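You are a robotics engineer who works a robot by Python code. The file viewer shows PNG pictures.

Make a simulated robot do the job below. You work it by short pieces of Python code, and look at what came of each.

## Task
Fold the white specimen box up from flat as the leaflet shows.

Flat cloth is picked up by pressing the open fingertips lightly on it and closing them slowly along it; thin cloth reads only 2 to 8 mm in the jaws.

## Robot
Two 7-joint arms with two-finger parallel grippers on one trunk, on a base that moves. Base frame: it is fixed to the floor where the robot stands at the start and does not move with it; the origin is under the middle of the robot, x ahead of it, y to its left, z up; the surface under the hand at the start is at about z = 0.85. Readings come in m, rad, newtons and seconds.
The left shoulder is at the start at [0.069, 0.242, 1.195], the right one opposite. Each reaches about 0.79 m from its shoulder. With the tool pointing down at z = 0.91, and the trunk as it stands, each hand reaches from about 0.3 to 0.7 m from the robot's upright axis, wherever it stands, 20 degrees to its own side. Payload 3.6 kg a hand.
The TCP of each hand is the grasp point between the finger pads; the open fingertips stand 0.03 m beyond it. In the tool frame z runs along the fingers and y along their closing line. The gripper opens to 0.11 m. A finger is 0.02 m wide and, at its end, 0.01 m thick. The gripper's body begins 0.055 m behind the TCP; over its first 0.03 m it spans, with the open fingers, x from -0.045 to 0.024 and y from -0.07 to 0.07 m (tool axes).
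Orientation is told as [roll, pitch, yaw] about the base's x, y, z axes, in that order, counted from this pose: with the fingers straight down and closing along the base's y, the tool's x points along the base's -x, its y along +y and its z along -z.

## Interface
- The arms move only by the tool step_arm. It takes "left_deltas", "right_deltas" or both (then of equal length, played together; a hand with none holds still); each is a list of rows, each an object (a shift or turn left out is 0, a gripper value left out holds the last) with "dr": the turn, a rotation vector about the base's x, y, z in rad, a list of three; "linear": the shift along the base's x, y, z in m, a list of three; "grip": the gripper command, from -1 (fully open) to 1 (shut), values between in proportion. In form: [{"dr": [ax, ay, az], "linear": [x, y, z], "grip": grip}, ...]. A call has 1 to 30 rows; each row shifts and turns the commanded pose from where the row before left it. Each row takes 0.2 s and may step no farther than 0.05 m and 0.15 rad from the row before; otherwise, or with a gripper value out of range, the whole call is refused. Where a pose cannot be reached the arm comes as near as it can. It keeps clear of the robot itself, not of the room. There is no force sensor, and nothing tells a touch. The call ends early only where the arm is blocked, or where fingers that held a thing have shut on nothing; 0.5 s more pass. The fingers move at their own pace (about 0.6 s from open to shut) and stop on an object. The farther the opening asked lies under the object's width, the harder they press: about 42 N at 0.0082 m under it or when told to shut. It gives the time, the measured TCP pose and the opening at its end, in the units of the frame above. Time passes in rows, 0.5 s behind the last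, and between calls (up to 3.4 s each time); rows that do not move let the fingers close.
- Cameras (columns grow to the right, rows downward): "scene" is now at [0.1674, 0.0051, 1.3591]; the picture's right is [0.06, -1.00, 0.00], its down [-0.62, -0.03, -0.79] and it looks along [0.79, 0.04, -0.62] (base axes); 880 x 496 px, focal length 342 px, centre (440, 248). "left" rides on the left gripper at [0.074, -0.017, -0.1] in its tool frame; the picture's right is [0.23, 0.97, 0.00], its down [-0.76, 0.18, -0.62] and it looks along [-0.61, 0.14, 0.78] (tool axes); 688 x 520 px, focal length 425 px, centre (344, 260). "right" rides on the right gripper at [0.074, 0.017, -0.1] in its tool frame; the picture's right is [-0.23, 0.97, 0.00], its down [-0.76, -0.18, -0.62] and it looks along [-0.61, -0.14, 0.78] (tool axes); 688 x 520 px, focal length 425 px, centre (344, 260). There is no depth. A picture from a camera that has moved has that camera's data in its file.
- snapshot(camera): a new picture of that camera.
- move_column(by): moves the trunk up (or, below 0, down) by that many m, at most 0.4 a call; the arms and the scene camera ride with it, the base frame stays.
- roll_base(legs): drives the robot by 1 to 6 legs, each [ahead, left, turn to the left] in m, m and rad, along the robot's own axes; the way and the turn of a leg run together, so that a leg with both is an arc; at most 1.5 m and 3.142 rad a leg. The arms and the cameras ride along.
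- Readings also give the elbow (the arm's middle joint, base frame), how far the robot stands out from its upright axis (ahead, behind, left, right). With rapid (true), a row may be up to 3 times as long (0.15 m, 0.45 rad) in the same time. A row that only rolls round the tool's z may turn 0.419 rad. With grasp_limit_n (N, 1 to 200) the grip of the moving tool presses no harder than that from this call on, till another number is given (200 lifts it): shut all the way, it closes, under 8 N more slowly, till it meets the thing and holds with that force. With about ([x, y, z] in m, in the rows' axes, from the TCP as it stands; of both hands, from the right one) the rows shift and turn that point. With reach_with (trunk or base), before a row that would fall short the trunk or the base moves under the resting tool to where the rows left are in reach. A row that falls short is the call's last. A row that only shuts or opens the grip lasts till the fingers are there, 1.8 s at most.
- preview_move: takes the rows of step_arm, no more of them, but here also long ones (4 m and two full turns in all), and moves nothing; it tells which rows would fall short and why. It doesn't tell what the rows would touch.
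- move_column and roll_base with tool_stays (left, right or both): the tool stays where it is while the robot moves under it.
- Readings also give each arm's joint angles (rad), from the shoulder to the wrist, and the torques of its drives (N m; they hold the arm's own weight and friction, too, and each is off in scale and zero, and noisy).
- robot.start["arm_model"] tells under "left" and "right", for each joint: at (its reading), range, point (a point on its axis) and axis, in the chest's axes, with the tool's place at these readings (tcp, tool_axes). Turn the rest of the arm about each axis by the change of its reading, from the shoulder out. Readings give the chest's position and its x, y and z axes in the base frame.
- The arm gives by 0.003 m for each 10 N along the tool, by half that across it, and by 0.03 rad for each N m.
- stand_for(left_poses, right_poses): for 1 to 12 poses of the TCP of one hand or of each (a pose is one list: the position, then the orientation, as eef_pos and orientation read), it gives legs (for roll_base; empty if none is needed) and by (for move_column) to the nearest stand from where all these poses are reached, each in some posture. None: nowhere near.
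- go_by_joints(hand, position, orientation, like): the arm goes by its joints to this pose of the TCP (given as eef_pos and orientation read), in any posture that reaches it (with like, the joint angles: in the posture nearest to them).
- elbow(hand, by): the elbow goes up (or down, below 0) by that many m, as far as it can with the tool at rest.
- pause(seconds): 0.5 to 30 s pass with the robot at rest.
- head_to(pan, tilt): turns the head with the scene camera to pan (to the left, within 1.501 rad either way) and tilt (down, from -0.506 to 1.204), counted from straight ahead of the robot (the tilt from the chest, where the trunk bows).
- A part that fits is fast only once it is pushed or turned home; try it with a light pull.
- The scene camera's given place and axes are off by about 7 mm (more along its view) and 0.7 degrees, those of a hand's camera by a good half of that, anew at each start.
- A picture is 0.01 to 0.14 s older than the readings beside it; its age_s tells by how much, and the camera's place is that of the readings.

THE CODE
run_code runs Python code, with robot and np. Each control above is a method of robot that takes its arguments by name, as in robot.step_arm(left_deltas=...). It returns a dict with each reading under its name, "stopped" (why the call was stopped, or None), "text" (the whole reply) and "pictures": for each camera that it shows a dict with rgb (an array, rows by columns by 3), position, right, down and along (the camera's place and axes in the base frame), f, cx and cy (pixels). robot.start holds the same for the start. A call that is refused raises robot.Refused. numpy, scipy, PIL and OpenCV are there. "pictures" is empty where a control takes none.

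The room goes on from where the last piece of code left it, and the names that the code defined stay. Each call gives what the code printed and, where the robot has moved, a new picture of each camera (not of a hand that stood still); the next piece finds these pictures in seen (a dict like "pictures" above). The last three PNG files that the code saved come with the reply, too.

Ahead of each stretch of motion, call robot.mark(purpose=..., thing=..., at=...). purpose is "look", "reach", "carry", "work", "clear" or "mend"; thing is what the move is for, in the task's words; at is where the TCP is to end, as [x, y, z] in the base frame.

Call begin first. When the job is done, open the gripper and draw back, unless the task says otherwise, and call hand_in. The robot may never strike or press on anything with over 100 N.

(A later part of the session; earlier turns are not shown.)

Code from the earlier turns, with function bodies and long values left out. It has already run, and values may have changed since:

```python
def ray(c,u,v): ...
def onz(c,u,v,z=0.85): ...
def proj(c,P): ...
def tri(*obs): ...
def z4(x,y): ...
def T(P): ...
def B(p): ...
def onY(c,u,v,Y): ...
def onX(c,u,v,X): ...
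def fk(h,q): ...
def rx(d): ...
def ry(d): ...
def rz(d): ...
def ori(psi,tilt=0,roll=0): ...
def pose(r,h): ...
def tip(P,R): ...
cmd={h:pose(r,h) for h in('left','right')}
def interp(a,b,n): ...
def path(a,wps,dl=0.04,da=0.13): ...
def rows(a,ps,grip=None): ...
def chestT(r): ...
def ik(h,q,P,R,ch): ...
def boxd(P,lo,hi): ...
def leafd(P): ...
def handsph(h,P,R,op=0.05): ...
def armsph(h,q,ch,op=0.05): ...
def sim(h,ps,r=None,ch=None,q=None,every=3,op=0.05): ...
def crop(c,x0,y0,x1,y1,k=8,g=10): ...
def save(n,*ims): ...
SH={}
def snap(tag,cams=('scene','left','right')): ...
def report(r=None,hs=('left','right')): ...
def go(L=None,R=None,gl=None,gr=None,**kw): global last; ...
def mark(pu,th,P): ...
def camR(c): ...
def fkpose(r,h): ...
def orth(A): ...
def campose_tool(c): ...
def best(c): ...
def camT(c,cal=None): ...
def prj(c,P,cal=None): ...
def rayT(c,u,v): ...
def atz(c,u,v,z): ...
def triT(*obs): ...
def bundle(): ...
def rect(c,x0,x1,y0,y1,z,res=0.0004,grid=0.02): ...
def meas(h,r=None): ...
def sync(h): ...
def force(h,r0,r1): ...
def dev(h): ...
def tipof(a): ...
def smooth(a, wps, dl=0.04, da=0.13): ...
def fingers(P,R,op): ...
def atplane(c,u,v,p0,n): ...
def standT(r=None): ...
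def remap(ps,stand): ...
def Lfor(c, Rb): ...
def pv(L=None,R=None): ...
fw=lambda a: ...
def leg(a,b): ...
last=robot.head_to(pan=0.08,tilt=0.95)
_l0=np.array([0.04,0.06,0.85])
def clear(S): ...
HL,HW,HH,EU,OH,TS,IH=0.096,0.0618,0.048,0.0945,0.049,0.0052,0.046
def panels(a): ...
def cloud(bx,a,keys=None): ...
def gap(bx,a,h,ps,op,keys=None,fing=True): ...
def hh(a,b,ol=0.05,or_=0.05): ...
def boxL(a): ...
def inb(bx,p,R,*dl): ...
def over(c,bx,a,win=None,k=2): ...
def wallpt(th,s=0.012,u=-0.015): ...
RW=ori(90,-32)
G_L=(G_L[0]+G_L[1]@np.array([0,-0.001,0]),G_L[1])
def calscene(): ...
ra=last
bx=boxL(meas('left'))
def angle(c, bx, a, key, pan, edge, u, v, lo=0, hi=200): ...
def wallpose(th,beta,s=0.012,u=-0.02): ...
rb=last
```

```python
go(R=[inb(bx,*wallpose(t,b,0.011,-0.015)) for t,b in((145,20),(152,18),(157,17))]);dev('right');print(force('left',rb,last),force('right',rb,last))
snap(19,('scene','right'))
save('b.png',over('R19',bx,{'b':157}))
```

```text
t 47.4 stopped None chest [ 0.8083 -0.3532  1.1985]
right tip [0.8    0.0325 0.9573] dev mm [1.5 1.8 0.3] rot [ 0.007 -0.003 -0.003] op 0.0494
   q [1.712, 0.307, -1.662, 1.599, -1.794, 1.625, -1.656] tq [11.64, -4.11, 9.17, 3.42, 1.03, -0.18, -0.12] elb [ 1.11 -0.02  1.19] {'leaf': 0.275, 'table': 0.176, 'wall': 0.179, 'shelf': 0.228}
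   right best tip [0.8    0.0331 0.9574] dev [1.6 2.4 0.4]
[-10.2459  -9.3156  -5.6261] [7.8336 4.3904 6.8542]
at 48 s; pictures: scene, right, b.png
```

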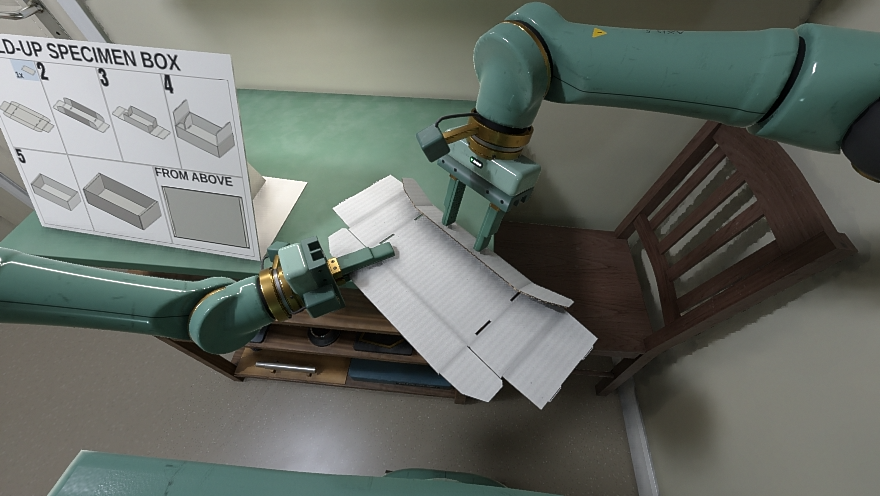

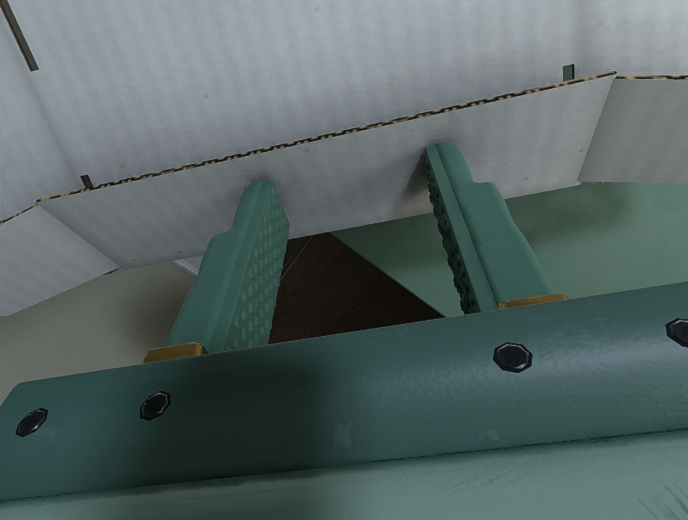

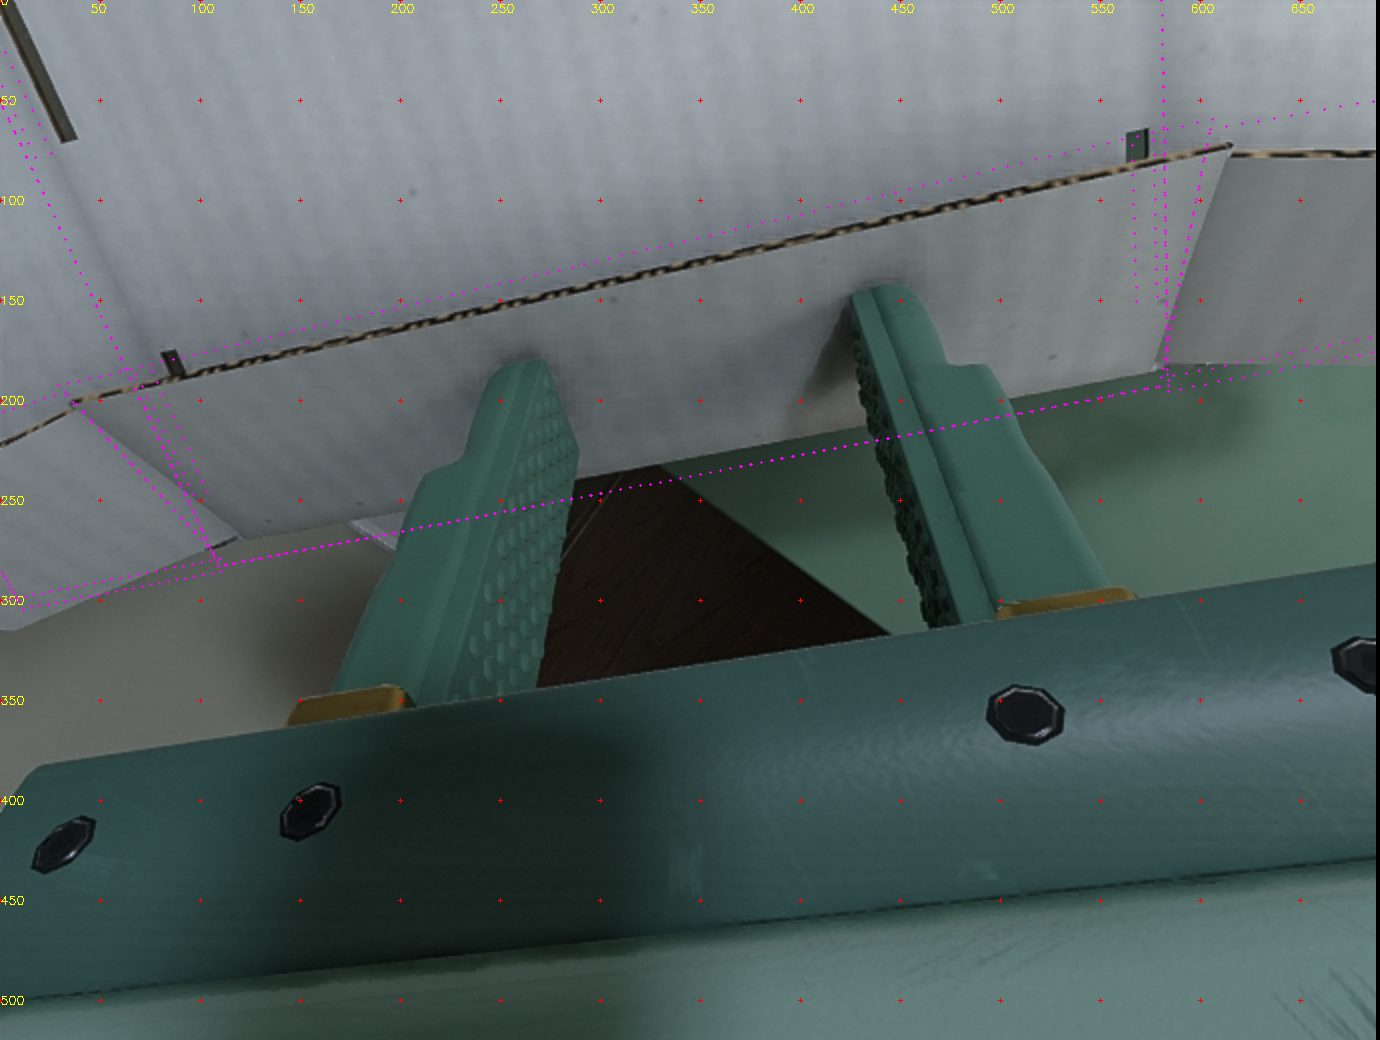

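```python
save('a.png',crop(SH['S19'],380,160,620,360,6))
mark('clear','far long wall of the box',inb(bx,*wallpose(60,20))[0])
go(R=[inb(bx,*wallpose(t,b,0.011,-0.015)) for t,b in((145,18),(130,19),(114,20),(98,21),(82,22),(66,23))]+[inb(bx,wallpose(58,24,0.011,-0.015)[0]+[0,0.004,0],ori(90,-24))]);dev('right');print(force('left',rb,last),force('right',rb,last))
snap(20,('scene','right','left'))
save('b.png',over('R20',bx,{'b':80}))
```

```text
t 49.8 stopped None chest [ 0.8082 -0.3532  1.1985]
right tip [0.8362 0.0761 0.9701] dev mm [-0.3  0.3 -0.7] rot [ 0.006 -0.002 -0.002] op 0.0495
   q [1.709, 0.367, -1.649, 1.393, -1.67, 1.712, -1.965] tq [15.6, -0.64, 9.65, 0.05, 0.25, 0.17, -0.03] elb [ 1.13 -0.03  1.19] {'leaf': 0.313, 'table': 0.181, 'wall': 0.161, 'shelf': 0.176}
   right best tip [0.8366 0.0763 0.9706] dev [ 0.2  0.5 -0.1]
[-2.2441 -1.0767  0.0462] [ 0.9975 -0.2275 -0.1489]
at 50 s; pictures: scene, right, a.png, b.png
```

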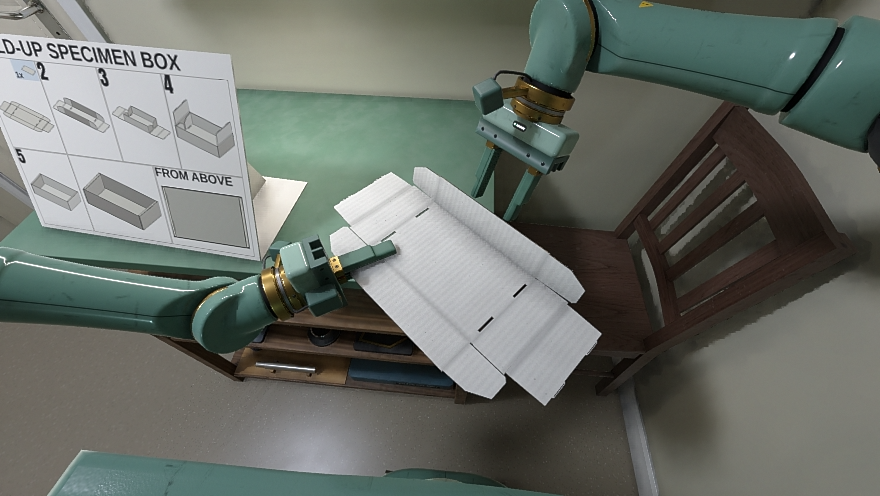

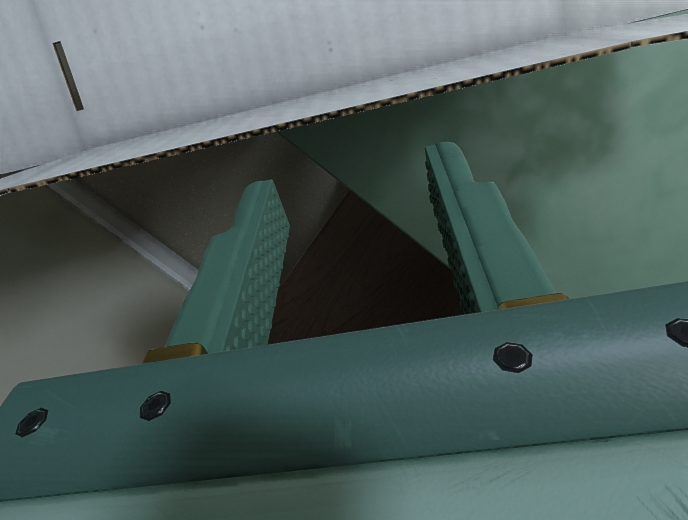

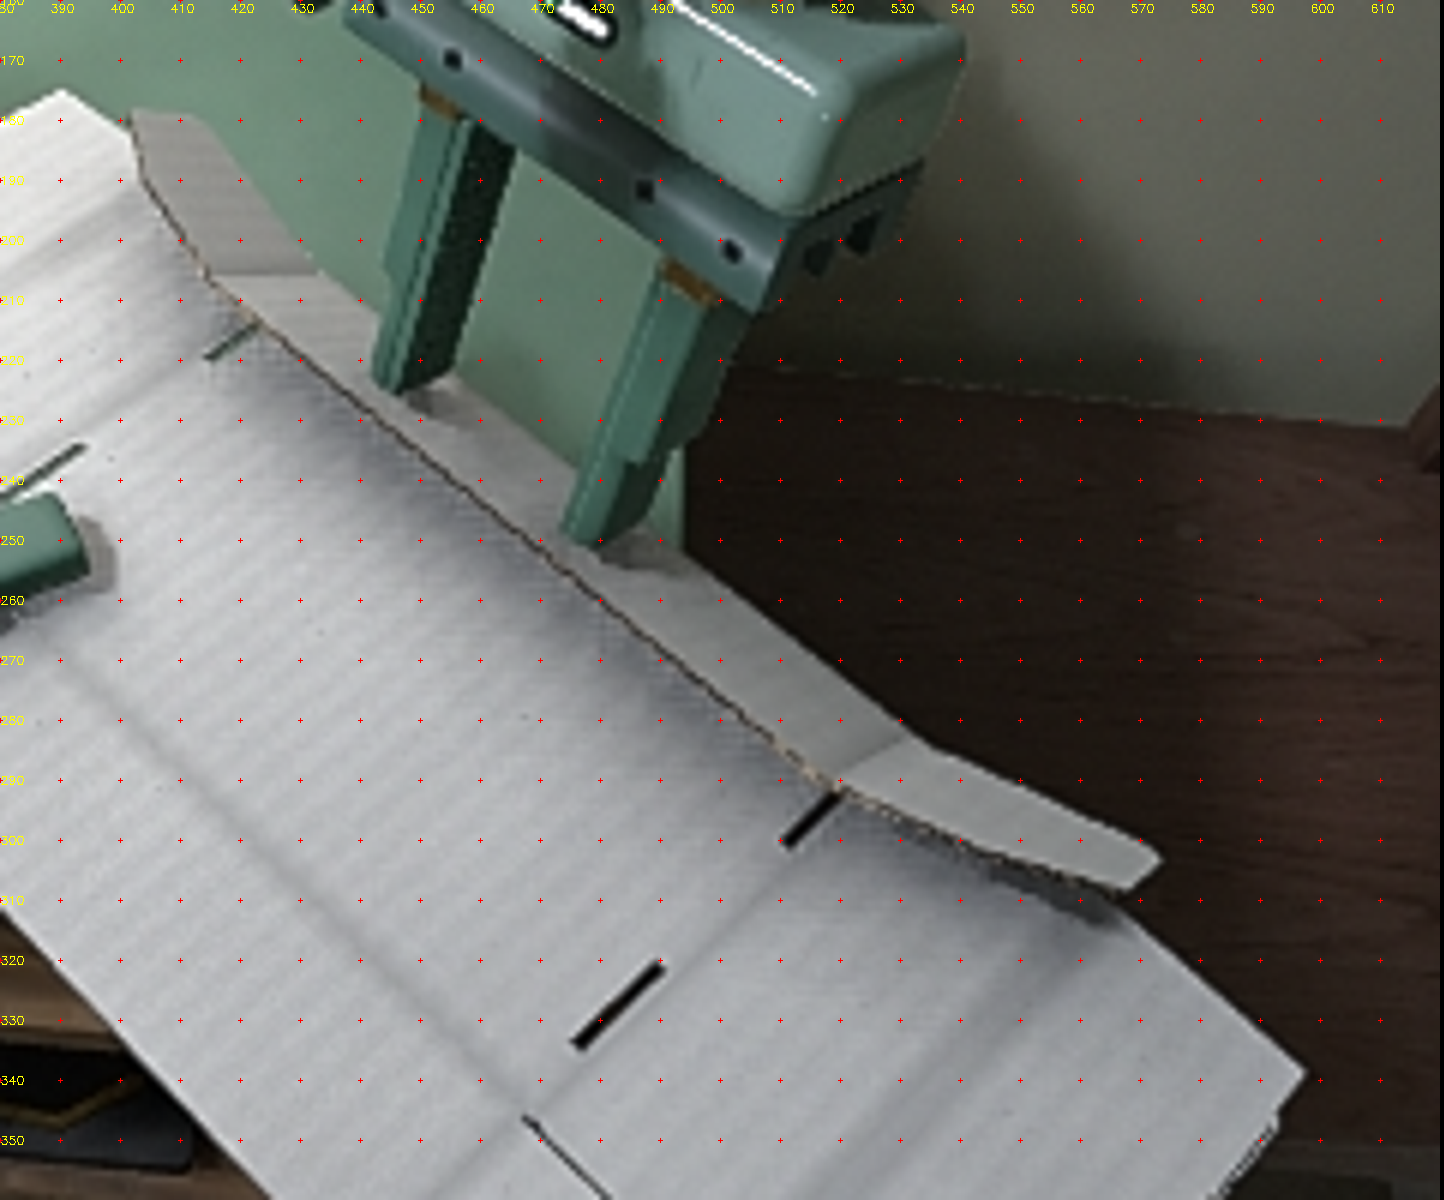

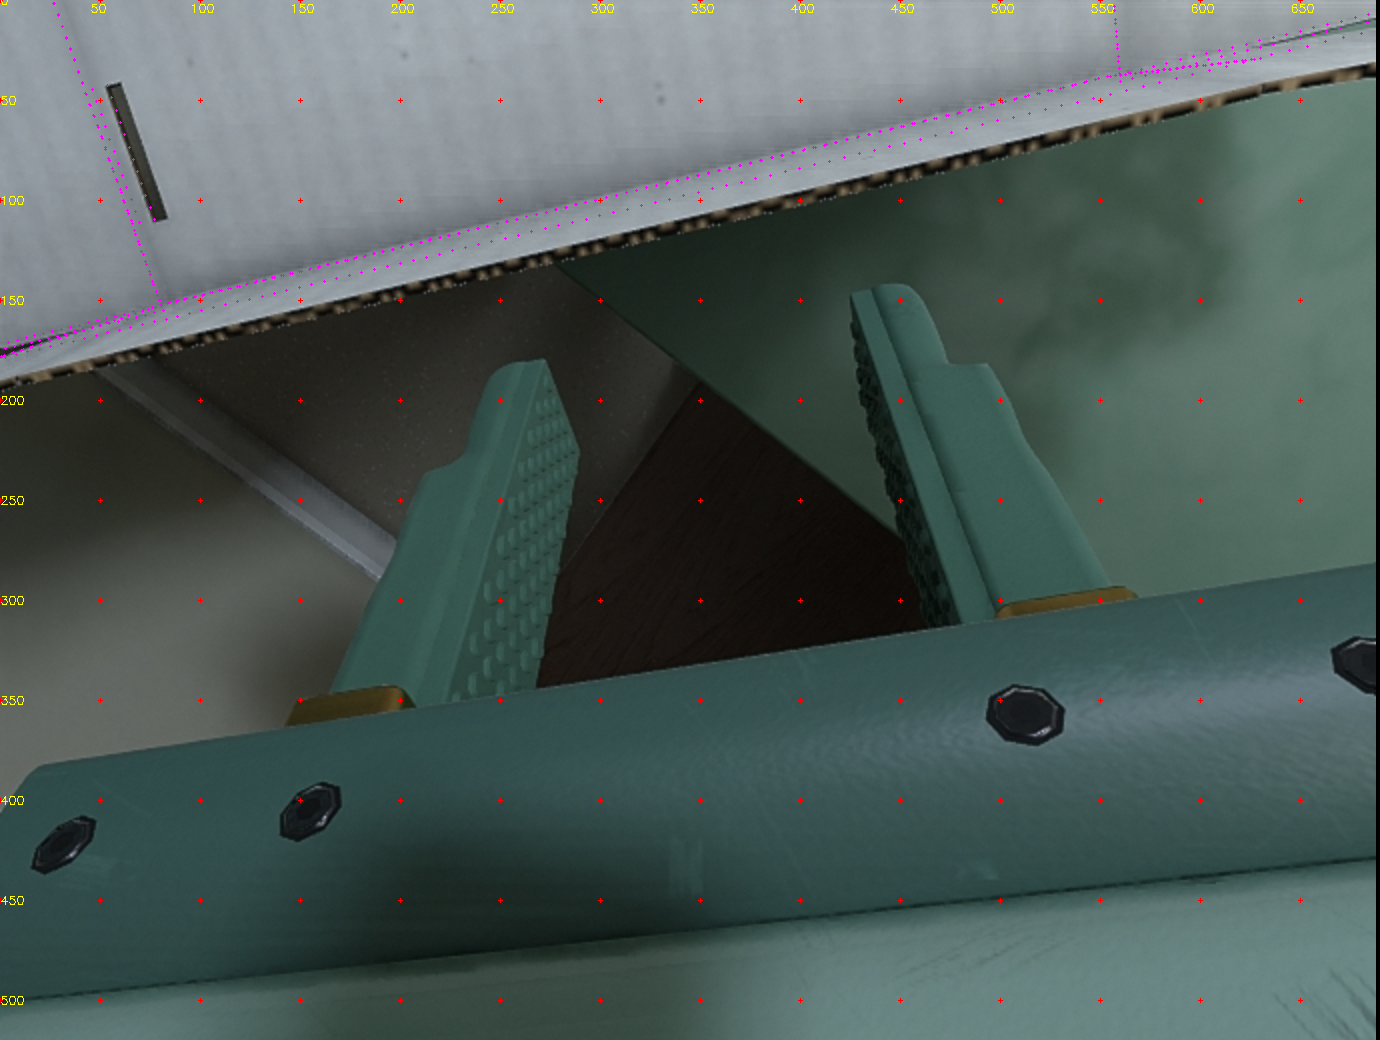

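```python
print(angle('R20',bx,{},'b','b',(2,3),350,111))
_lu=np.array([0.468,0.026,0.85])-_l0
A_={'b':73}
BX=(np.array([0.748,0.051,0.852]),rz(15))
RH=ori(0,-30)
pl=[cmd['left']]*2+smooth(cmd['left'],[Lfor([0.765,0.025,0.905],rz(-5)),Lfor(BX[0]+[0,-0.002,0.014],BX[1])])
pr=smooth(cmd['right'],[tip([0.845,0.08,1.02],cmd['right'][1])+(0.025,),inb(BX,[0.06,0.015,0.13],ori(15,-27),0.02),inb(BX,[0.035,0.014,0.06],RH,0.02)])
n=max(len(pl),len(pr));pl+=[pl[-1]]*(n-len(pl));pr+=[pr[-1]]*(n-len(pr))
print([gap(boxL(a),A_,'right',b,0.05) for a,b in zip(pl,pr)],[hh(a,b) for a,b in zip(pl,pr)])
ql=sim('left',pl);qr=sim('right',pr);print(pv(pl,pr))
# front wall by the left hand's lower finger
RL0=G_L[1].T
def fwall(th,rot,r=0.036,u=-0.035,op=0.03):
    R=rx(-rot)@RL0;t=np.radians(th);e=np.array([0,-np.cos(t),np.sin(t)]);out=np.array([0,-np.sin(t),-np.cos(t)])
    c=np.array([u,-HW,0])+r*e+0.001*out
    return c-R@np.array([0.01,-(op/2+0.001),0]),R
print(RL0)
hold=inb(BX,[0.025,0.014,0.005],RH)
FW=[inb(BX,*fwall(t,r)) for t,r in((0,0),(30,22),(60,45),(90,65),(120,80),(141,86))]
print([hh(a,hold,0.03,0.034) for a in FW],gap(BX,{'b':73,'f':143},'right',hold,0.034,keys=['f','b']))
print(pv(pl+[Lfor(*BX)]+FW,pr+[hold]*7))
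sim('left',path(pl[-1],FW),q=ql)
```

```text
[75.5]
[0.025, 0.038, 0.034, 0.017, 0.011, 0.013, 0.004, 0.001, 0.006, 0.023] [0.137, 0.143, 0.148, 0.142, 0.127, 0.118, 0.108, 0.099, 0.092, 0.093]
0 [ 1.39  1.05 -2.18  2.12 -1.54 -0.79  1.35] err 0.0000 elb [ 0.3  -0.18  1.13] {'leaf': 0.063, 'table': 0.038, 'wall': 0.694, 'shelf': 0.472}
3 [ 1.18  1.05 -2.08  2.22 -1.16 -0.99  0.97] err 0.0001 elb [ 0.31 -0.2   1.09] {'leaf': 0.09, 'table': 0.055, 'wall': 0.681, 'shelf': 0.502}
6 [ 0.87  0.89 -1.93  2.22 -0.8  -1.48  0.78] err 0.0000 elb [ 0.34 -0.2   1.03] {'leaf': 0.137, 'table': 0.081, 'wall': 0.653, 'shelf': 0.544}
9 [ 0.58  0.64 -1.71  2.03 -0.62 -1.87  0.8 ] err 0.0000 elb [ 0.4  -0.23  0.95] {'leaf': 0.189, 'table': 0.095, 'wall': 0.604, 'shelf': 0.581}
0 [ 1.77  0.38 -1.64  1.39 -1.65  1.78 -2.  ] err 0.0000 elb [ 1.13 -0.03  1.21] {'leaf': 0.325, 'table': 0.214, 'wall': 0.158, 'shelf': 0.153}
3 [ 1.72  0.38 -1.58  1.42 -1.65  1.67 -1.7 ] err 0.0000 elb [ 1.13 -0.03  1.2 ] {'leaf': 0.305, 'table': 0.208, 'wall': 0.157, 'shelf': 0.163}
6 [ 1.57  0.38 -1.54  1.49 -1.72  1.44 -1.33] err 0.0000 elb [ 1.13 -0.03  1.16] {'leaf': 0.277, 'table': 0.155, 'wall': 0.158, 'shelf': 0.213}
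9 [ 1.48  0.39 -1.54  1.54 -1.8   1.3  -1.12] err 0.0000 elb [ 1.14 -0.04  1.13] {'leaf': 0.273, 'table': 0.114, 'wall': 0.153, 'shelf': 0.254}
every row is in reach
[[-0.9511 -0.      0.309 ]
 [ 0.309   0.      0.9511]
 [-0.      1.     -0.    ]]
[0.096, 0.081, 0.065, 0.049, 0.019, 0.018] 0.004
left hand would fall short: row 13, 14, 15, 16, 17 (row 13: the arm would meet the robot's body; short by 0.03 m and 0.384 rad; another posture of the arm reaches the last pose; with reach_with the robot looks for a place from which the rows are in reach)
0 [ 0.52  0.55 -1.72  2.02 -0.63 -1.94  0.77] err 0.0000 elb [ 0.43 -0.24  0.93] {'leaf': 0.22, 'table': 0.118, 'wall': 0.574, 'shelf': 0.597}
3 [ 0.46  0.48 -1.62  2.21 -0.38 -1.96  0.59] err 0.0000 elb [ 0.45 -0.25  0.92] {'leaf': 0.225, 'table': 0.139, 'wall': 0.548, 'shelf': 0.575}
6 [ 0.43  0.47 -1.34  2.39  0.09 -2.    0.44] err 0.0000 elb [ 0.45 -0.25  0.92] {'leaf': 0.225, 'table': 0.136, 'wall': 0.558, 'shelf': 0.521}
9 [ 0.4   0.36 -0.97  2.43  0.66 -2.17  0.35] err 0.0000 elb [ 0.48 -0.25  0.91] {'leaf': 0.22, 'table': 0.13, 'wall': 0.566, 'shelf': 0.473}
12 [ 0.42  0.2  -0.64  2.29  1.25 -2.48  0.41] err 0.0000 elb [ 0.52 -0.23  0.91] {'leaf': 0.202, 'table': 0.12, 'wall': 0.576, 'shelf': 0.408}
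15 [ 0.54  0.18 -0.51  2.04  1.65 -2.6   0.52] err 0.0000 elb [ 0.52 -0.19  0.92] {'leaf': 0.16, 'table': 0.103, 'wall': 0.589, 'shelf': 0.344}
at 50 s; pictures: scene
```

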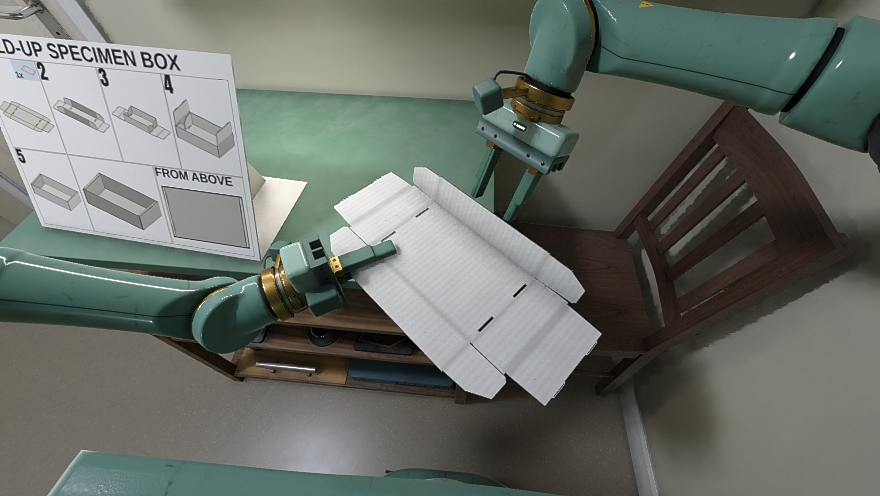

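```python
def fwall(th,rot,sk=0,s=0.012,u=-0.035,op=0.036):
    R=rx(-rot)@rz(-sk)@RL0;t=np.radians(th);e=np.array([0,-np.cos(t),np.sin(t)]);out=np.array([0,-np.sin(t),-np.cos(t)])
    o=np.array([u,-HW,0])+0.001*out
    c=o+HH*e+s*(rx(-rot)@[0,1,0]) if th<rot else o+(HH-s)*e
    return c-R@np.array([0.01,-(op/2+0.001),0]),R
for phi,cy in((15,0.051),(10,0.046),(6,0.041)):
  BX=(np.array([0.748,cy,0.852]),rz(phi))
  pl=smooth(cmd['left'],[Lfor(BX[0]+[0,-0.002,0.014],BX[1])])
  hold=inb(BX,[0.028,0.015,0.005],RH)
  for r0,sk in((25,0),(35,0),(25,8),(35,8)):
    mid=inb(BX,[-0.062,-0.072,0.003],rx(-r0*0.4)@rz(-sk/2)@RL0)
    FW=[mid]+[inb(BX,*fwall(t,r,sk)) for t,r in((0,r0),(30,r0+10),(60,55),(90,68),(120,80),(141,86))]
    print(phi,r0,sk,min(hh(a,hold,0.036,0.034) for a in FW),pv(pl+[Lfor(*BX)]+FW,[inb(BX,[0.035,0.014,0.13],RH)]*len(pl)+[hold]*8)[:130])
```

```text
15 25 0 0.02 left hand would fall short: row 11, 12, 13, 14, 15, 16 (row 11: the arm would meet the robot's body; short by 0.034 m and 0.192 ra
15 35 0 0.02 left hand would fall short: row 11, 12, 13, 14, 15, 16 (row 11: the arm would meet the robot's body; short by 0.036 m and 0.297 ra
15 25 8 0.032 left hand would fall short: row 11, 12, 13, 14 (row 11: the arm would meet the robot's body; short by 0.024 m and 0.14 rad; anothe
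15 35 8 0.032 left hand would fall short: row 11, 12, 13, 14 (row 11: the arm would meet the robot's body; short by 0.022 m and 0.192 rad; anoth
10 25 0 0.02 left hand would fall short: row 10, 11, 12, 13 (row 10: the arm would meet the robot's body; short by 0.025 m and 0.14 rad; anothe
10 35 0 0.02 left hand would fall short: row 10, 11, 12, 13 (row 10: the arm would meet the robot's body; short by 0.025 m and 0.209 rad; anoth
10 25 8 0.032 left hand would fall short: row 10, 11 (row 10: the arm would meet the robot's body; short by 0.007 m and 0.035 rad; another postu
10 35 8 0.032 every row is in reach
6 25 0 0.02 left hand would fall short: row 10, 11, 12 (row 10: the arm would meet the robot's body; short by 0.017 m and 0.105 rad; another p
6 35 0 0.02 left hand would fall short: row 10, 11, 12 (row 10: the arm would meet the robot's body; short by 0.011 m and 0.105 rad; another p
6 25 8 0.032 left hand would fall short: row 12 (row 12: joint 4 at its end (1 is at the shoulder); short by 0.026 m and 0.279 rad; another pos
6 35 8 0.032 left hand would fall short: row 11, 12 (row 11: joint 4 at its end (1 is at the shoulder); short by 0.005 m and 0.035 rad; another
at 50 s; pictures: scene
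```

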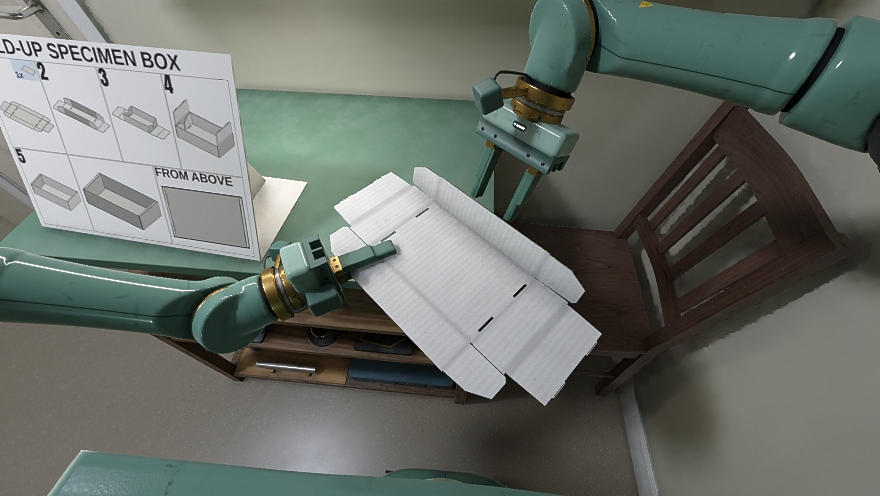

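```python
BX=(np.array([0.748,0.049,0.852]),rz(13))
hold=inb(BX,[0.028,0.015,0.005],RH)
r0,sk=28,5
mid=inb(BX,[-0.062,-0.072,0.003],rx(-r0*0.4)@rz(-sk/2)@RL0)
FW=[mid]+[inb(BX,*fwall(t,r,sk)) for t,r in((0,r0),(30,r0+10),(60,55),(90,68),(120,80),(141,86))]
side=lambda b: ry(b)@ori(90,0)    # closing line along the box, top leaning to +u for b>0
Ls=[Lfor(*BX)]+FW+[inb(BX,[-0.13,-0.09,0.02],ori(10,15)),inb(BX,[-0.13,0.09,0.02],ori(30,12)),inb(BX,[-0.04,0.015,0.005],ori(0,25))]*1
Rs=[inb(BX,[0.035,0.014,0.13],RH)]+[hold]*(len(Ls)-1)
for a in(inb(BX,[0.13,0.09,0.02],ori(0,-10)),inb(BX,[0.13,-0.09,0.02],ori(0,-10)),inb(BX,[0.2,0,-0.02],ori(0,-30)),inb(BX,[0.04,0.015,0.005],RH)): Rs.append(a);Ls.append(Ls[-1])
for a in(inb(BX,[-0.19,-0.03,0.0],side(-40)),inb(BX,[-0.09,0,0.06],side(-55)),inb(BX,[-0.093,0,0.02],side(0))): Ls.append(a);Rs.append(Rs[-1])
for a in(inb(BX,[0.15,0,0.04],side(45)),inb(BX,[0.09,0,0.06],side(55)),inb(BX,[0.093,0,0.02],side(0))): Rs.append(a);Ls.append(Ls[-1])
def fwd(stand):
    s=standT();Q=rz(stand[2]-s[2]);return lambda a:(Q@(a[0]-[s[0],s[1],0])+[stand[0],stand[1],0],Q@a[1])
for stand in([0.83,-0.45,98],[0.83,-0.47,98],[0.81,-0.46,91]):
    print(stand,pv(remap(Ls,stand),remap(Rs,stand)))
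fw=fwd([0.83,-0.46,98]);ch=fw(chestT(last))
sim('left',path(fw(cmd['left']),Ls),ch=ch,every=6);sim('right',path(fw(cmd['right']),Rs),ch=ch,every=6)
```

```text
[0.83, -0.45, 98] right hand would fall short: row 19, 20, 21 (row 19: joint 7 at its end (1 is at the shoulder); short by 0.008 m and 0.105 rad; another posture of the arm reaches the last pose; with reach_with the robot looks for a place from which the rows are in reach)
[0.83, -0.47, 98] right hand would fall short: row 19, 20, 21 (row 19: joint 7 at its end (1 is at the shoulder); short by 0.012 m and 0.157 rad; another posture of the arm reaches the last pose; with reach_with the robot looks for a place from which the rows are in reach)
[0.81, -0.46, 91] right hand would fall short: row 19, 20, 21 (row 19: joint 7 at its end (1 is at the shoulder); short by 0.017 m and 0.227 rad; another posture of the arm reaches the last pose; with reach_with the robot looks for a place from which the rows are in reach)
0 [ 1.28  1.01 -2.11  2.12 -1.33 -0.86  1.16] err 0.0000 elb [ 0.31 -0.29  1.1 ] {'leaf': 0.117, 'table': 0.089, 'wall': 0.7, 'shelf': 0.54}
6 [ 0.76  0.59 -1.74  1.86 -0.64 -1.58  0.81] err 0.0000 elb [ 0.41 -0.29  0.97] {'leaf': 0.181, 'table': 0.092, 'wall': 0.614, 'shelf': 0.588}
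12 [ 0.8   0.58 -1.54  2.27  0.16 -1.61  0.47] err 0.0000 elb [ 0.41 -0.27  0.98] {'leaf': 0.235, 'table': 0.133, 'wall': 0.573, 'shelf': 0.543}
18 [ 1.07  0.56 -1.24  2.09  1.24 -1.6   0.29] err 0.0000 elb [ 0.41 -0.21  1.04] {'leaf': 0.192, 'table': 0.122, 'wall': 0.588, 'shelf': 0.42}
24 [ 1.13  0.73 -1.25  2.02  1.68 -1.65  0.34] err 0.0000 elb [ 0.36 -0.23  1.07] {'leaf': 0.145, 'table': 0.1, 'wall': 0.649, 'shelf': 0.399}
30 [ 1.28  0.49 -1.21  1.33  1.73 -1.69  0.32] err 0.0000 elb [ 0.42 -0.17  1.09] {'leaf': 0.046, 'table': 0.1, 'wall': 0.687, 'shelf': 0.283}
36 [ 1.12  0.47 -1.15  1.52  1.73 -1.54 -0.14] err 0.0000 elb [ 0.43 -0.19  1.05] {'leaf': 0.1, 'table': 0.075, 'wall': 0.627, 'shelf': 0.335}
42 [ 1.08  0.58 -1.13  1.58  1.82 -1.5   0.13] err 0.0000 elb [ 0.4  -0.21  1.05] {'leaf': 0.072, 'table': 0.059, 'wall': 0.653, 'shelf': 0.35}
48 [ 0.98  0.83 -1.08  1.69  1.97 -1.34  0.59] err 0.0000 elb [ 0.34 -0.27  1.05] {'leaf': 0.031, 'table': 0.036, 'wall': 0.71, 'shelf': 0.391}
54 [ 0.93  0.87 -1.02  1.7   2.12 -1.15  0.87] err 0.0000 elb [ 0.34 -0.28  1.05] {'leaf': 0.041, 'table': 0.048, 'wall': 0.71, 'shelf': 0.395}
60 [ 1.3   0.64 -1.35  1.68  1.86 -1.5   1.5 ] err 0.0000 elb [ 0.38 -0.2   1.1 ] {'leaf': 0.086, 'table': 0.091, 'wall': 0.656, 'shelf': 0.33}
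66 [ 1.46  0.45 -1.55  1.57  1.9  -1.79  1.78] err 0.0000 elb [ 0.43 -0.15  1.12] {'leaf': 0.115, 'table': 0.106, 'wall': 0.624, 'shelf': 0.316}
0 [ 1.69  0.39 -1.62  1.4  -1.67  1.67 -1.84] err 0.0000 elb [ 1.11 -0.04  1.19] {'leaf': 0.285, 'table': 0.181, 'wall': 0.183, 'shelf': 0.21}
6 [ 1.55  0.47 -1.5   1.47 -1.75  1.36 -1.12] err 0.0000 elb [ 1.13 -0.05  1.15] {'leaf': 0.276, 'table': 0.153, 'wall': 0.157, 'shelf': 0.233}
12 [ 1.38  0.41 -1.54  1.35 -1.79  1.21 -1.18] err 0.0000 elb [ 1.12 -0.06  1.1 ] {'leaf': 0.266, 'table': 0.059, 'wall': 0.173, 'shelf': 0.3}
18 [ 1.38  0.41 -1.54  1.35 -1.79  1.21 -1.18] err 0.0000 elb [ 1.12 -0.06  1.1 ] {'leaf': 0.266, 'table': 0.059, 'wall': 0.173, 'shelf': 0.3}
24 [ 1.59  0.49 -1.74  1.41 -1.93  1.43 -1.17] err 0.0002 elb [ 1.14 -0.05  1.16] {'leaf': 0.309, 'table': 0.104, 'wall': 0.15, 'shelf': 0.263}
30 [ 1.43  0.79 -1.65  1.54 -1.72  1.21 -1.35] err 0.0001 elb [ 1.23 -0.1   1.13] {'leaf': 0.411, 'table': 0.103, 'wall': 0.065, 'shelf': 0.309}
36 [ 1.43  0.44 -1.62  1.36 -1.7   1.16 -1.19] err 0.0000 elb [ 1.13 -0.06  1.11] {'leaf': 0.277, 'table': 0.059, 'wall': 0.165, 'shelf': 0.299}
42 [ 1.41  0.55 -1.59  1.44 -1.66  1.1  -1.58] err 0.0000 elb [ 1.16 -0.07  1.11] {'leaf': 0.322, 'table': 0.066, 'wall': 0.132, 'shelf': 0.299}
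48 [ 1.35  0.71 -1.5   1.47 -1.5   1.11 -2.52] err 0.0000 elb [ 1.21 -0.09  1.11] {'leaf': 0.388, 'table': 0.101, 'wall': 0.084, 'shelf': 0.295}
51 [ 1.29  0.76 -1.4   1.43 -1.47  1.23 -3.  ] err 0.0094 elb [ 1.22 -0.1   1.1 ] {'leaf': 0.417, 'table': 0.12, 'wall': 0.07, 'shelf': 0.289}
52 [ 1.2   0.76 -1.25  1.41 -1.56  1.34 -3.  ] err 0.0595 elb [ 1.22 -0.11  1.08] {'leaf': 0.428, 'table': 0.127, 'wall': 0.069, 'shelf': 0.286}
53 [ 1.13  0.71 -1.15  1.42 -1.57  1.34 -3.  ] err 0.0545 elb [ 1.21 -0.11  1.07] {'leaf': 0.406, 'table': 0.11, 'wall': 0.081, 'shelf': 0.292}
54 [ 1.07  0.65 -1.06  1.43 -1.57  1.33 -3.  ] err 0.0503 elb [ 1.2  -0.11  1.05] {'leaf': 0.384, 'table': 0.088, 'wall': 0.094, 'shelf': 0.299}
55 [ 1.17  0.66 -1.19  1.46 -1.61  1.3  -3.  ] err 0.0181 elb [ 1.2  -0.1   1.07] {'leaf': 0.371, 'table': 0.091, 'wall': 0.095, 'shelf': 0.289}
60 [ 1.47  0.49 -1.54  1.5  -2.08  1.52 -2.68] err 0.0000 elb [ 1.14 -0.06  1.13] {'leaf': 0.311, 'table': 0.104, 'wall': 0.151, 'shelf': 0.275}
62 [ 1.56  0.35 -1.69  1.45 -2.19  1.66 -2.62] err 0.0000 elb [ 1.1  -0.05  1.15] {'leaf': 0.29, 'table': 0.106, 'wall': 0.192, 'shelf': 0.284}
at 50 s; pictures: scene
```

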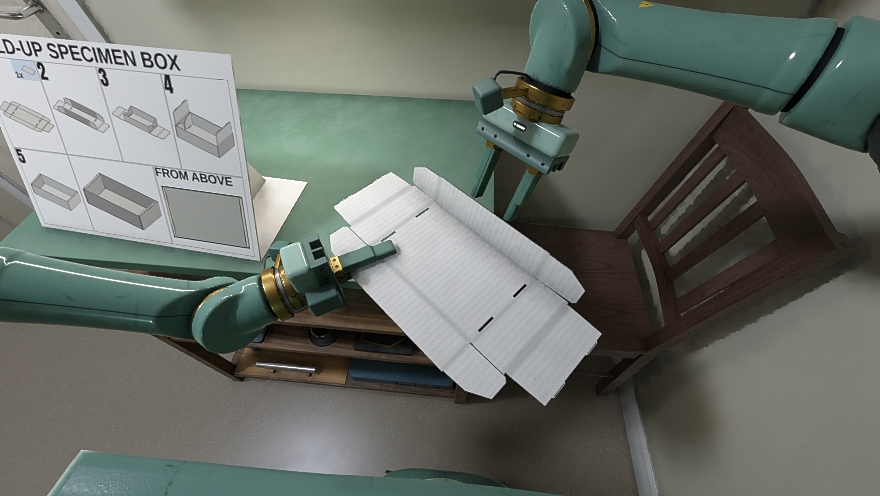

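```python
mark('carry','white specimen box',Lfor(*BX)[0])
last=robot.roll_base(legs=[leg(standT(),[0.825,-0.455,97])]);print(last['stopped'],standT())
sync('left');sync('right')
pl=[cmd['left']]*1+smooth(cmd['left'],[Lfor([0.757,0.0,0.90],rz(-5)),Lfor(BX[0]+[0,-0.003,0.014],BX[1])])
t0=tipof(cmd['right'])
pr=smooth(cmd['right'],[tip(t0+[0.005,0.015,0.055],cmd['right'][1])+(0.028,),inb(BX,[0.045,0.005,0.145],ori(10,-28),0.009),inb(BX,[0.032,0.012,0.06],RH,0.028)])
n=max(len(pl),len(pr));pl+=[pl[-1]]*(n-len(pl));pr+=[pr[-1]]*(n-len(pr))
g1=[gap(boxL(a),A_,'right',b,0.04) for a,b in zip(pl,pr)];print(g1);assert min(g1)>0.012
go(L=pl,R=pr,gr={1:0.03});dev('left');dev('right')
snap(21)
bx=boxL(meas('left'))
save('a.png',over('S21',bx,A_,(280,120,600,360),5))
```

```text
None [ 0.8257 -0.4504 96.6212]
[0.027, 0.05, 0.051, 0.055, 0.061, 0.062, 0.065, 0.067, 0.043, 0.028]
t 53.8 stopped None chest [ 0.8177 -0.3997  1.1986]
left tip [ 0.6887 -0.0081  0.8658] dev mm [ 1.3 -0.1 -0.5] rot [ 0.001  0.001 -0.   ] op 0.0015
   q [0.75, 0.611, -1.731, 1.937, -0.611, -1.623, 0.77] tq [10.85, 1.23, 5.88, 6.45, -0.61, -0.69, -0.03] elb [ 0.4  -0.28  0.97] {'leaf': 0.182, 'table': 0.093, 'wall': 0.614, 'shelf': 0.579}
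right tip [0.7773 0.0674 0.9142] dev mm [ 0.7 -0.5  2.2] rot [-0.002 -0.005  0.001] op 0.0299
   q [1.489, 0.454, -1.532, 1.466, -1.77, 1.295, -1.124] tq [15.27, 0.47, 9.88, 2.1, 0.1, -0.23, -0.06] elb [ 1.13 -0.05  1.13] {'leaf': 0.272, 'table': 0.117, 'wall': 0.159, 'shelf': 0.258}
   left best tip [ 0.6878 -0.0068  0.8671] dev [0.4 1.1 0.8]
   right best tip [0.7772 0.0678 0.9146] dev [ 0.6 -0.   2.7]
at 54 s; pictures: scene, right, left, a.png
```

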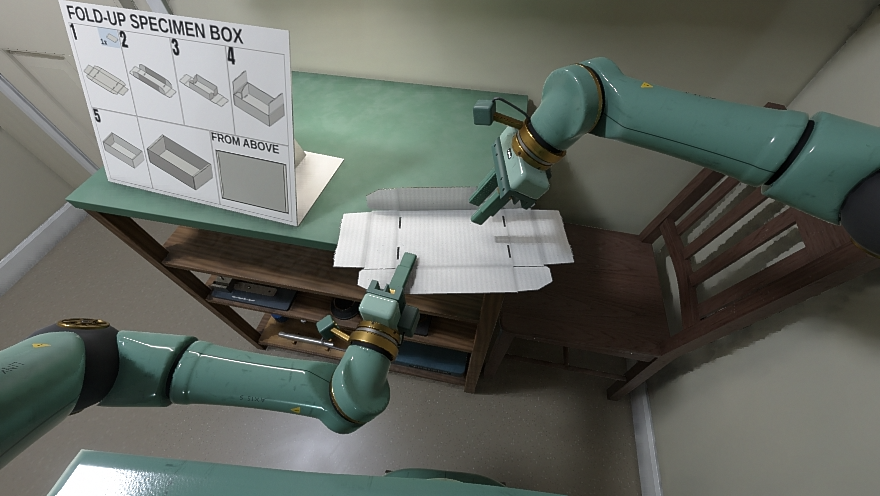

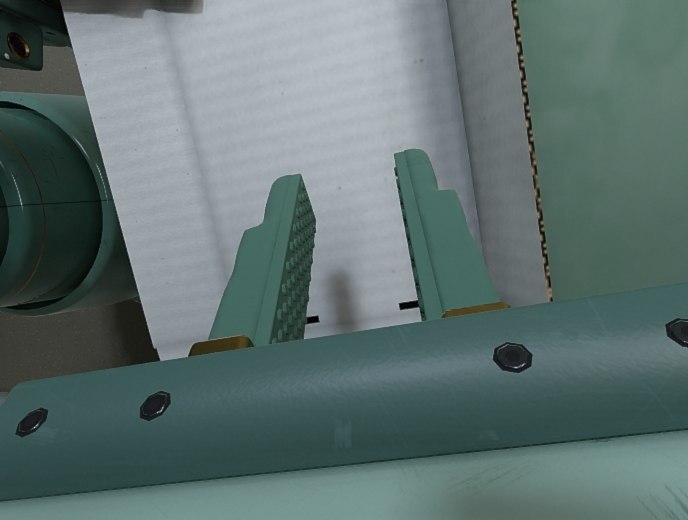

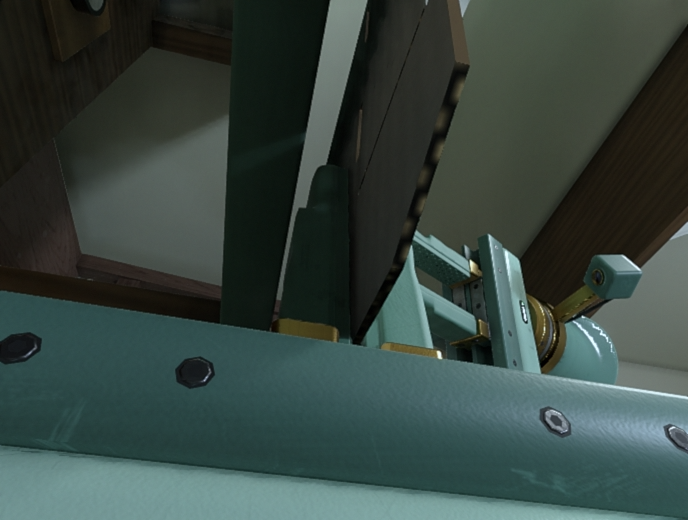

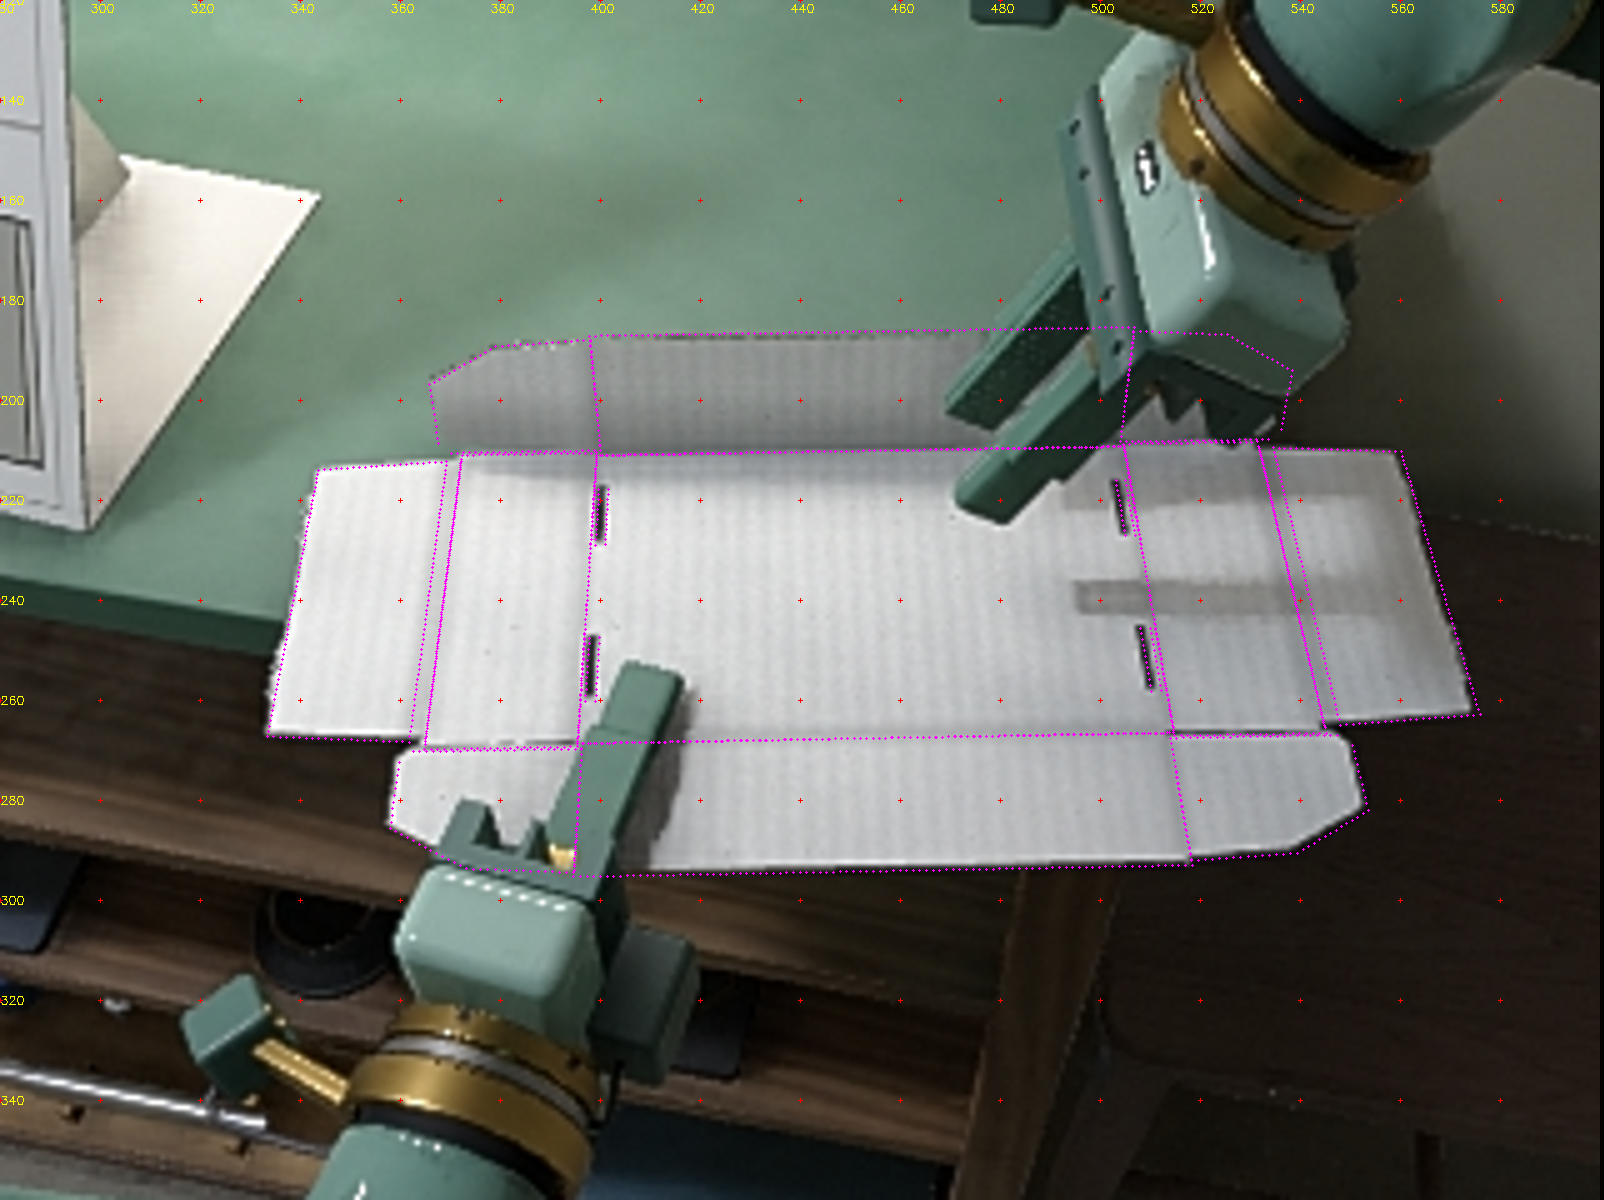

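```python
e1=atz(SH['S21'],337,244.3,0.85);print(e1,atz(SH['S21'],297.5,226,0.85),atplane(SH['L21'],303,160,[0,0.004,0],[0,1,0]))
assert e1[1]>-0.001
mark('carry','white specimen box',Lfor(*BX)[0])
go(L=path(cmd['left'],[Lfor(*BX)],dl=0.005),R=path(cmd['right'],[inb(BX,[0.028,0.017,0.012],RH)],dl=0.012));ra=last;dev('left');dev('right')
mark('work','hold the box floor down',inb(BX,[0.028,0.017,0.001],RH)[0])
go(R=path(cmd['right'],[inb(BX,[0.028,0.017,0.0005],RH)],dl=0.004));dev('right');dev('left');print(force('right',ra,last),force('left',ra,last))
```

```text
[0.5493 0.0032 0.85  ] [0.4629 0.0278 0.85  ] [0.6841 0.004  0.8509]
t 55.9 stopped None chest [ 0.8177 -0.3995  1.1986]
left tip [ 0.6888 -0.003   0.8514] dev mm [ 1.4  1.9 -1. ] rot [ 0.003  0.001 -0.   ] op 0.0015
   q [0.737, 0.59, -1.733, 1.873, -0.639, -1.604, 0.806] tq [10.8, 1.19, 5.26, 7.59, -0.6, -0.73, -0.06] elb [ 0.41 -0.28  0.97] {'leaf': 0.181, 'table': 0.09, 'wall': 0.613, 'shelf': 0.588}
right tip [0.7715 0.0713 0.8642] dev mm [-0.1 -0.5  0.3] rot [-0.001 -0.007  0.004] op 0.0299
   q [1.405, 0.405, -1.552, 1.368, -1.782, 1.223, -1.169] tq [15.48, 0.3, 9.4, 2.61, 0.1, -0.17, -0.03] elb [ 1.12 -0.06  1.11] {'leaf': 0.264, 'table': 0.068, 'wall': 0.173, 'shelf': 0.292}
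   left best tip [ 0.6887 -0.0031  0.852 ] dev [ 1.3  1.8 -0.4]
   right best tip [0.7716 0.0714 0.865 ] dev [-0.1 -0.4  1.1]
t 56.8 stopped None chest [ 0.8177 -0.4001  1.1987]
right tip [0.7722 0.0722 0.8571] dev mm [0.7 0.4 4.6] rot [-0.002 -0.003  0.003] op 0.0299
   q [1.389, 0.401, -1.553, 1.351, -1.778, 1.211, -1.185] tq [12.18, 1.72, 5.9, 0.46, -0.54, -0.22, -0.06] elb [ 1.12 -0.06  1.1 ] {'leaf': 0.265, 'table': 0.059, 'wall': 0.174, 'shelf': 0.299}
   right best tip [0.7719 0.0715 0.8571] dev [ 0.4 -0.2  4.6]
   left best tip [ 0.6881 -0.0028  0.8516] dev [ 0.7  2.1 -0.8]
[ 0.3296 -1.5503  8.4782] [ 1.1799  2.1475 -2.1283]
at 57 s; pictures: scene, right, left
```

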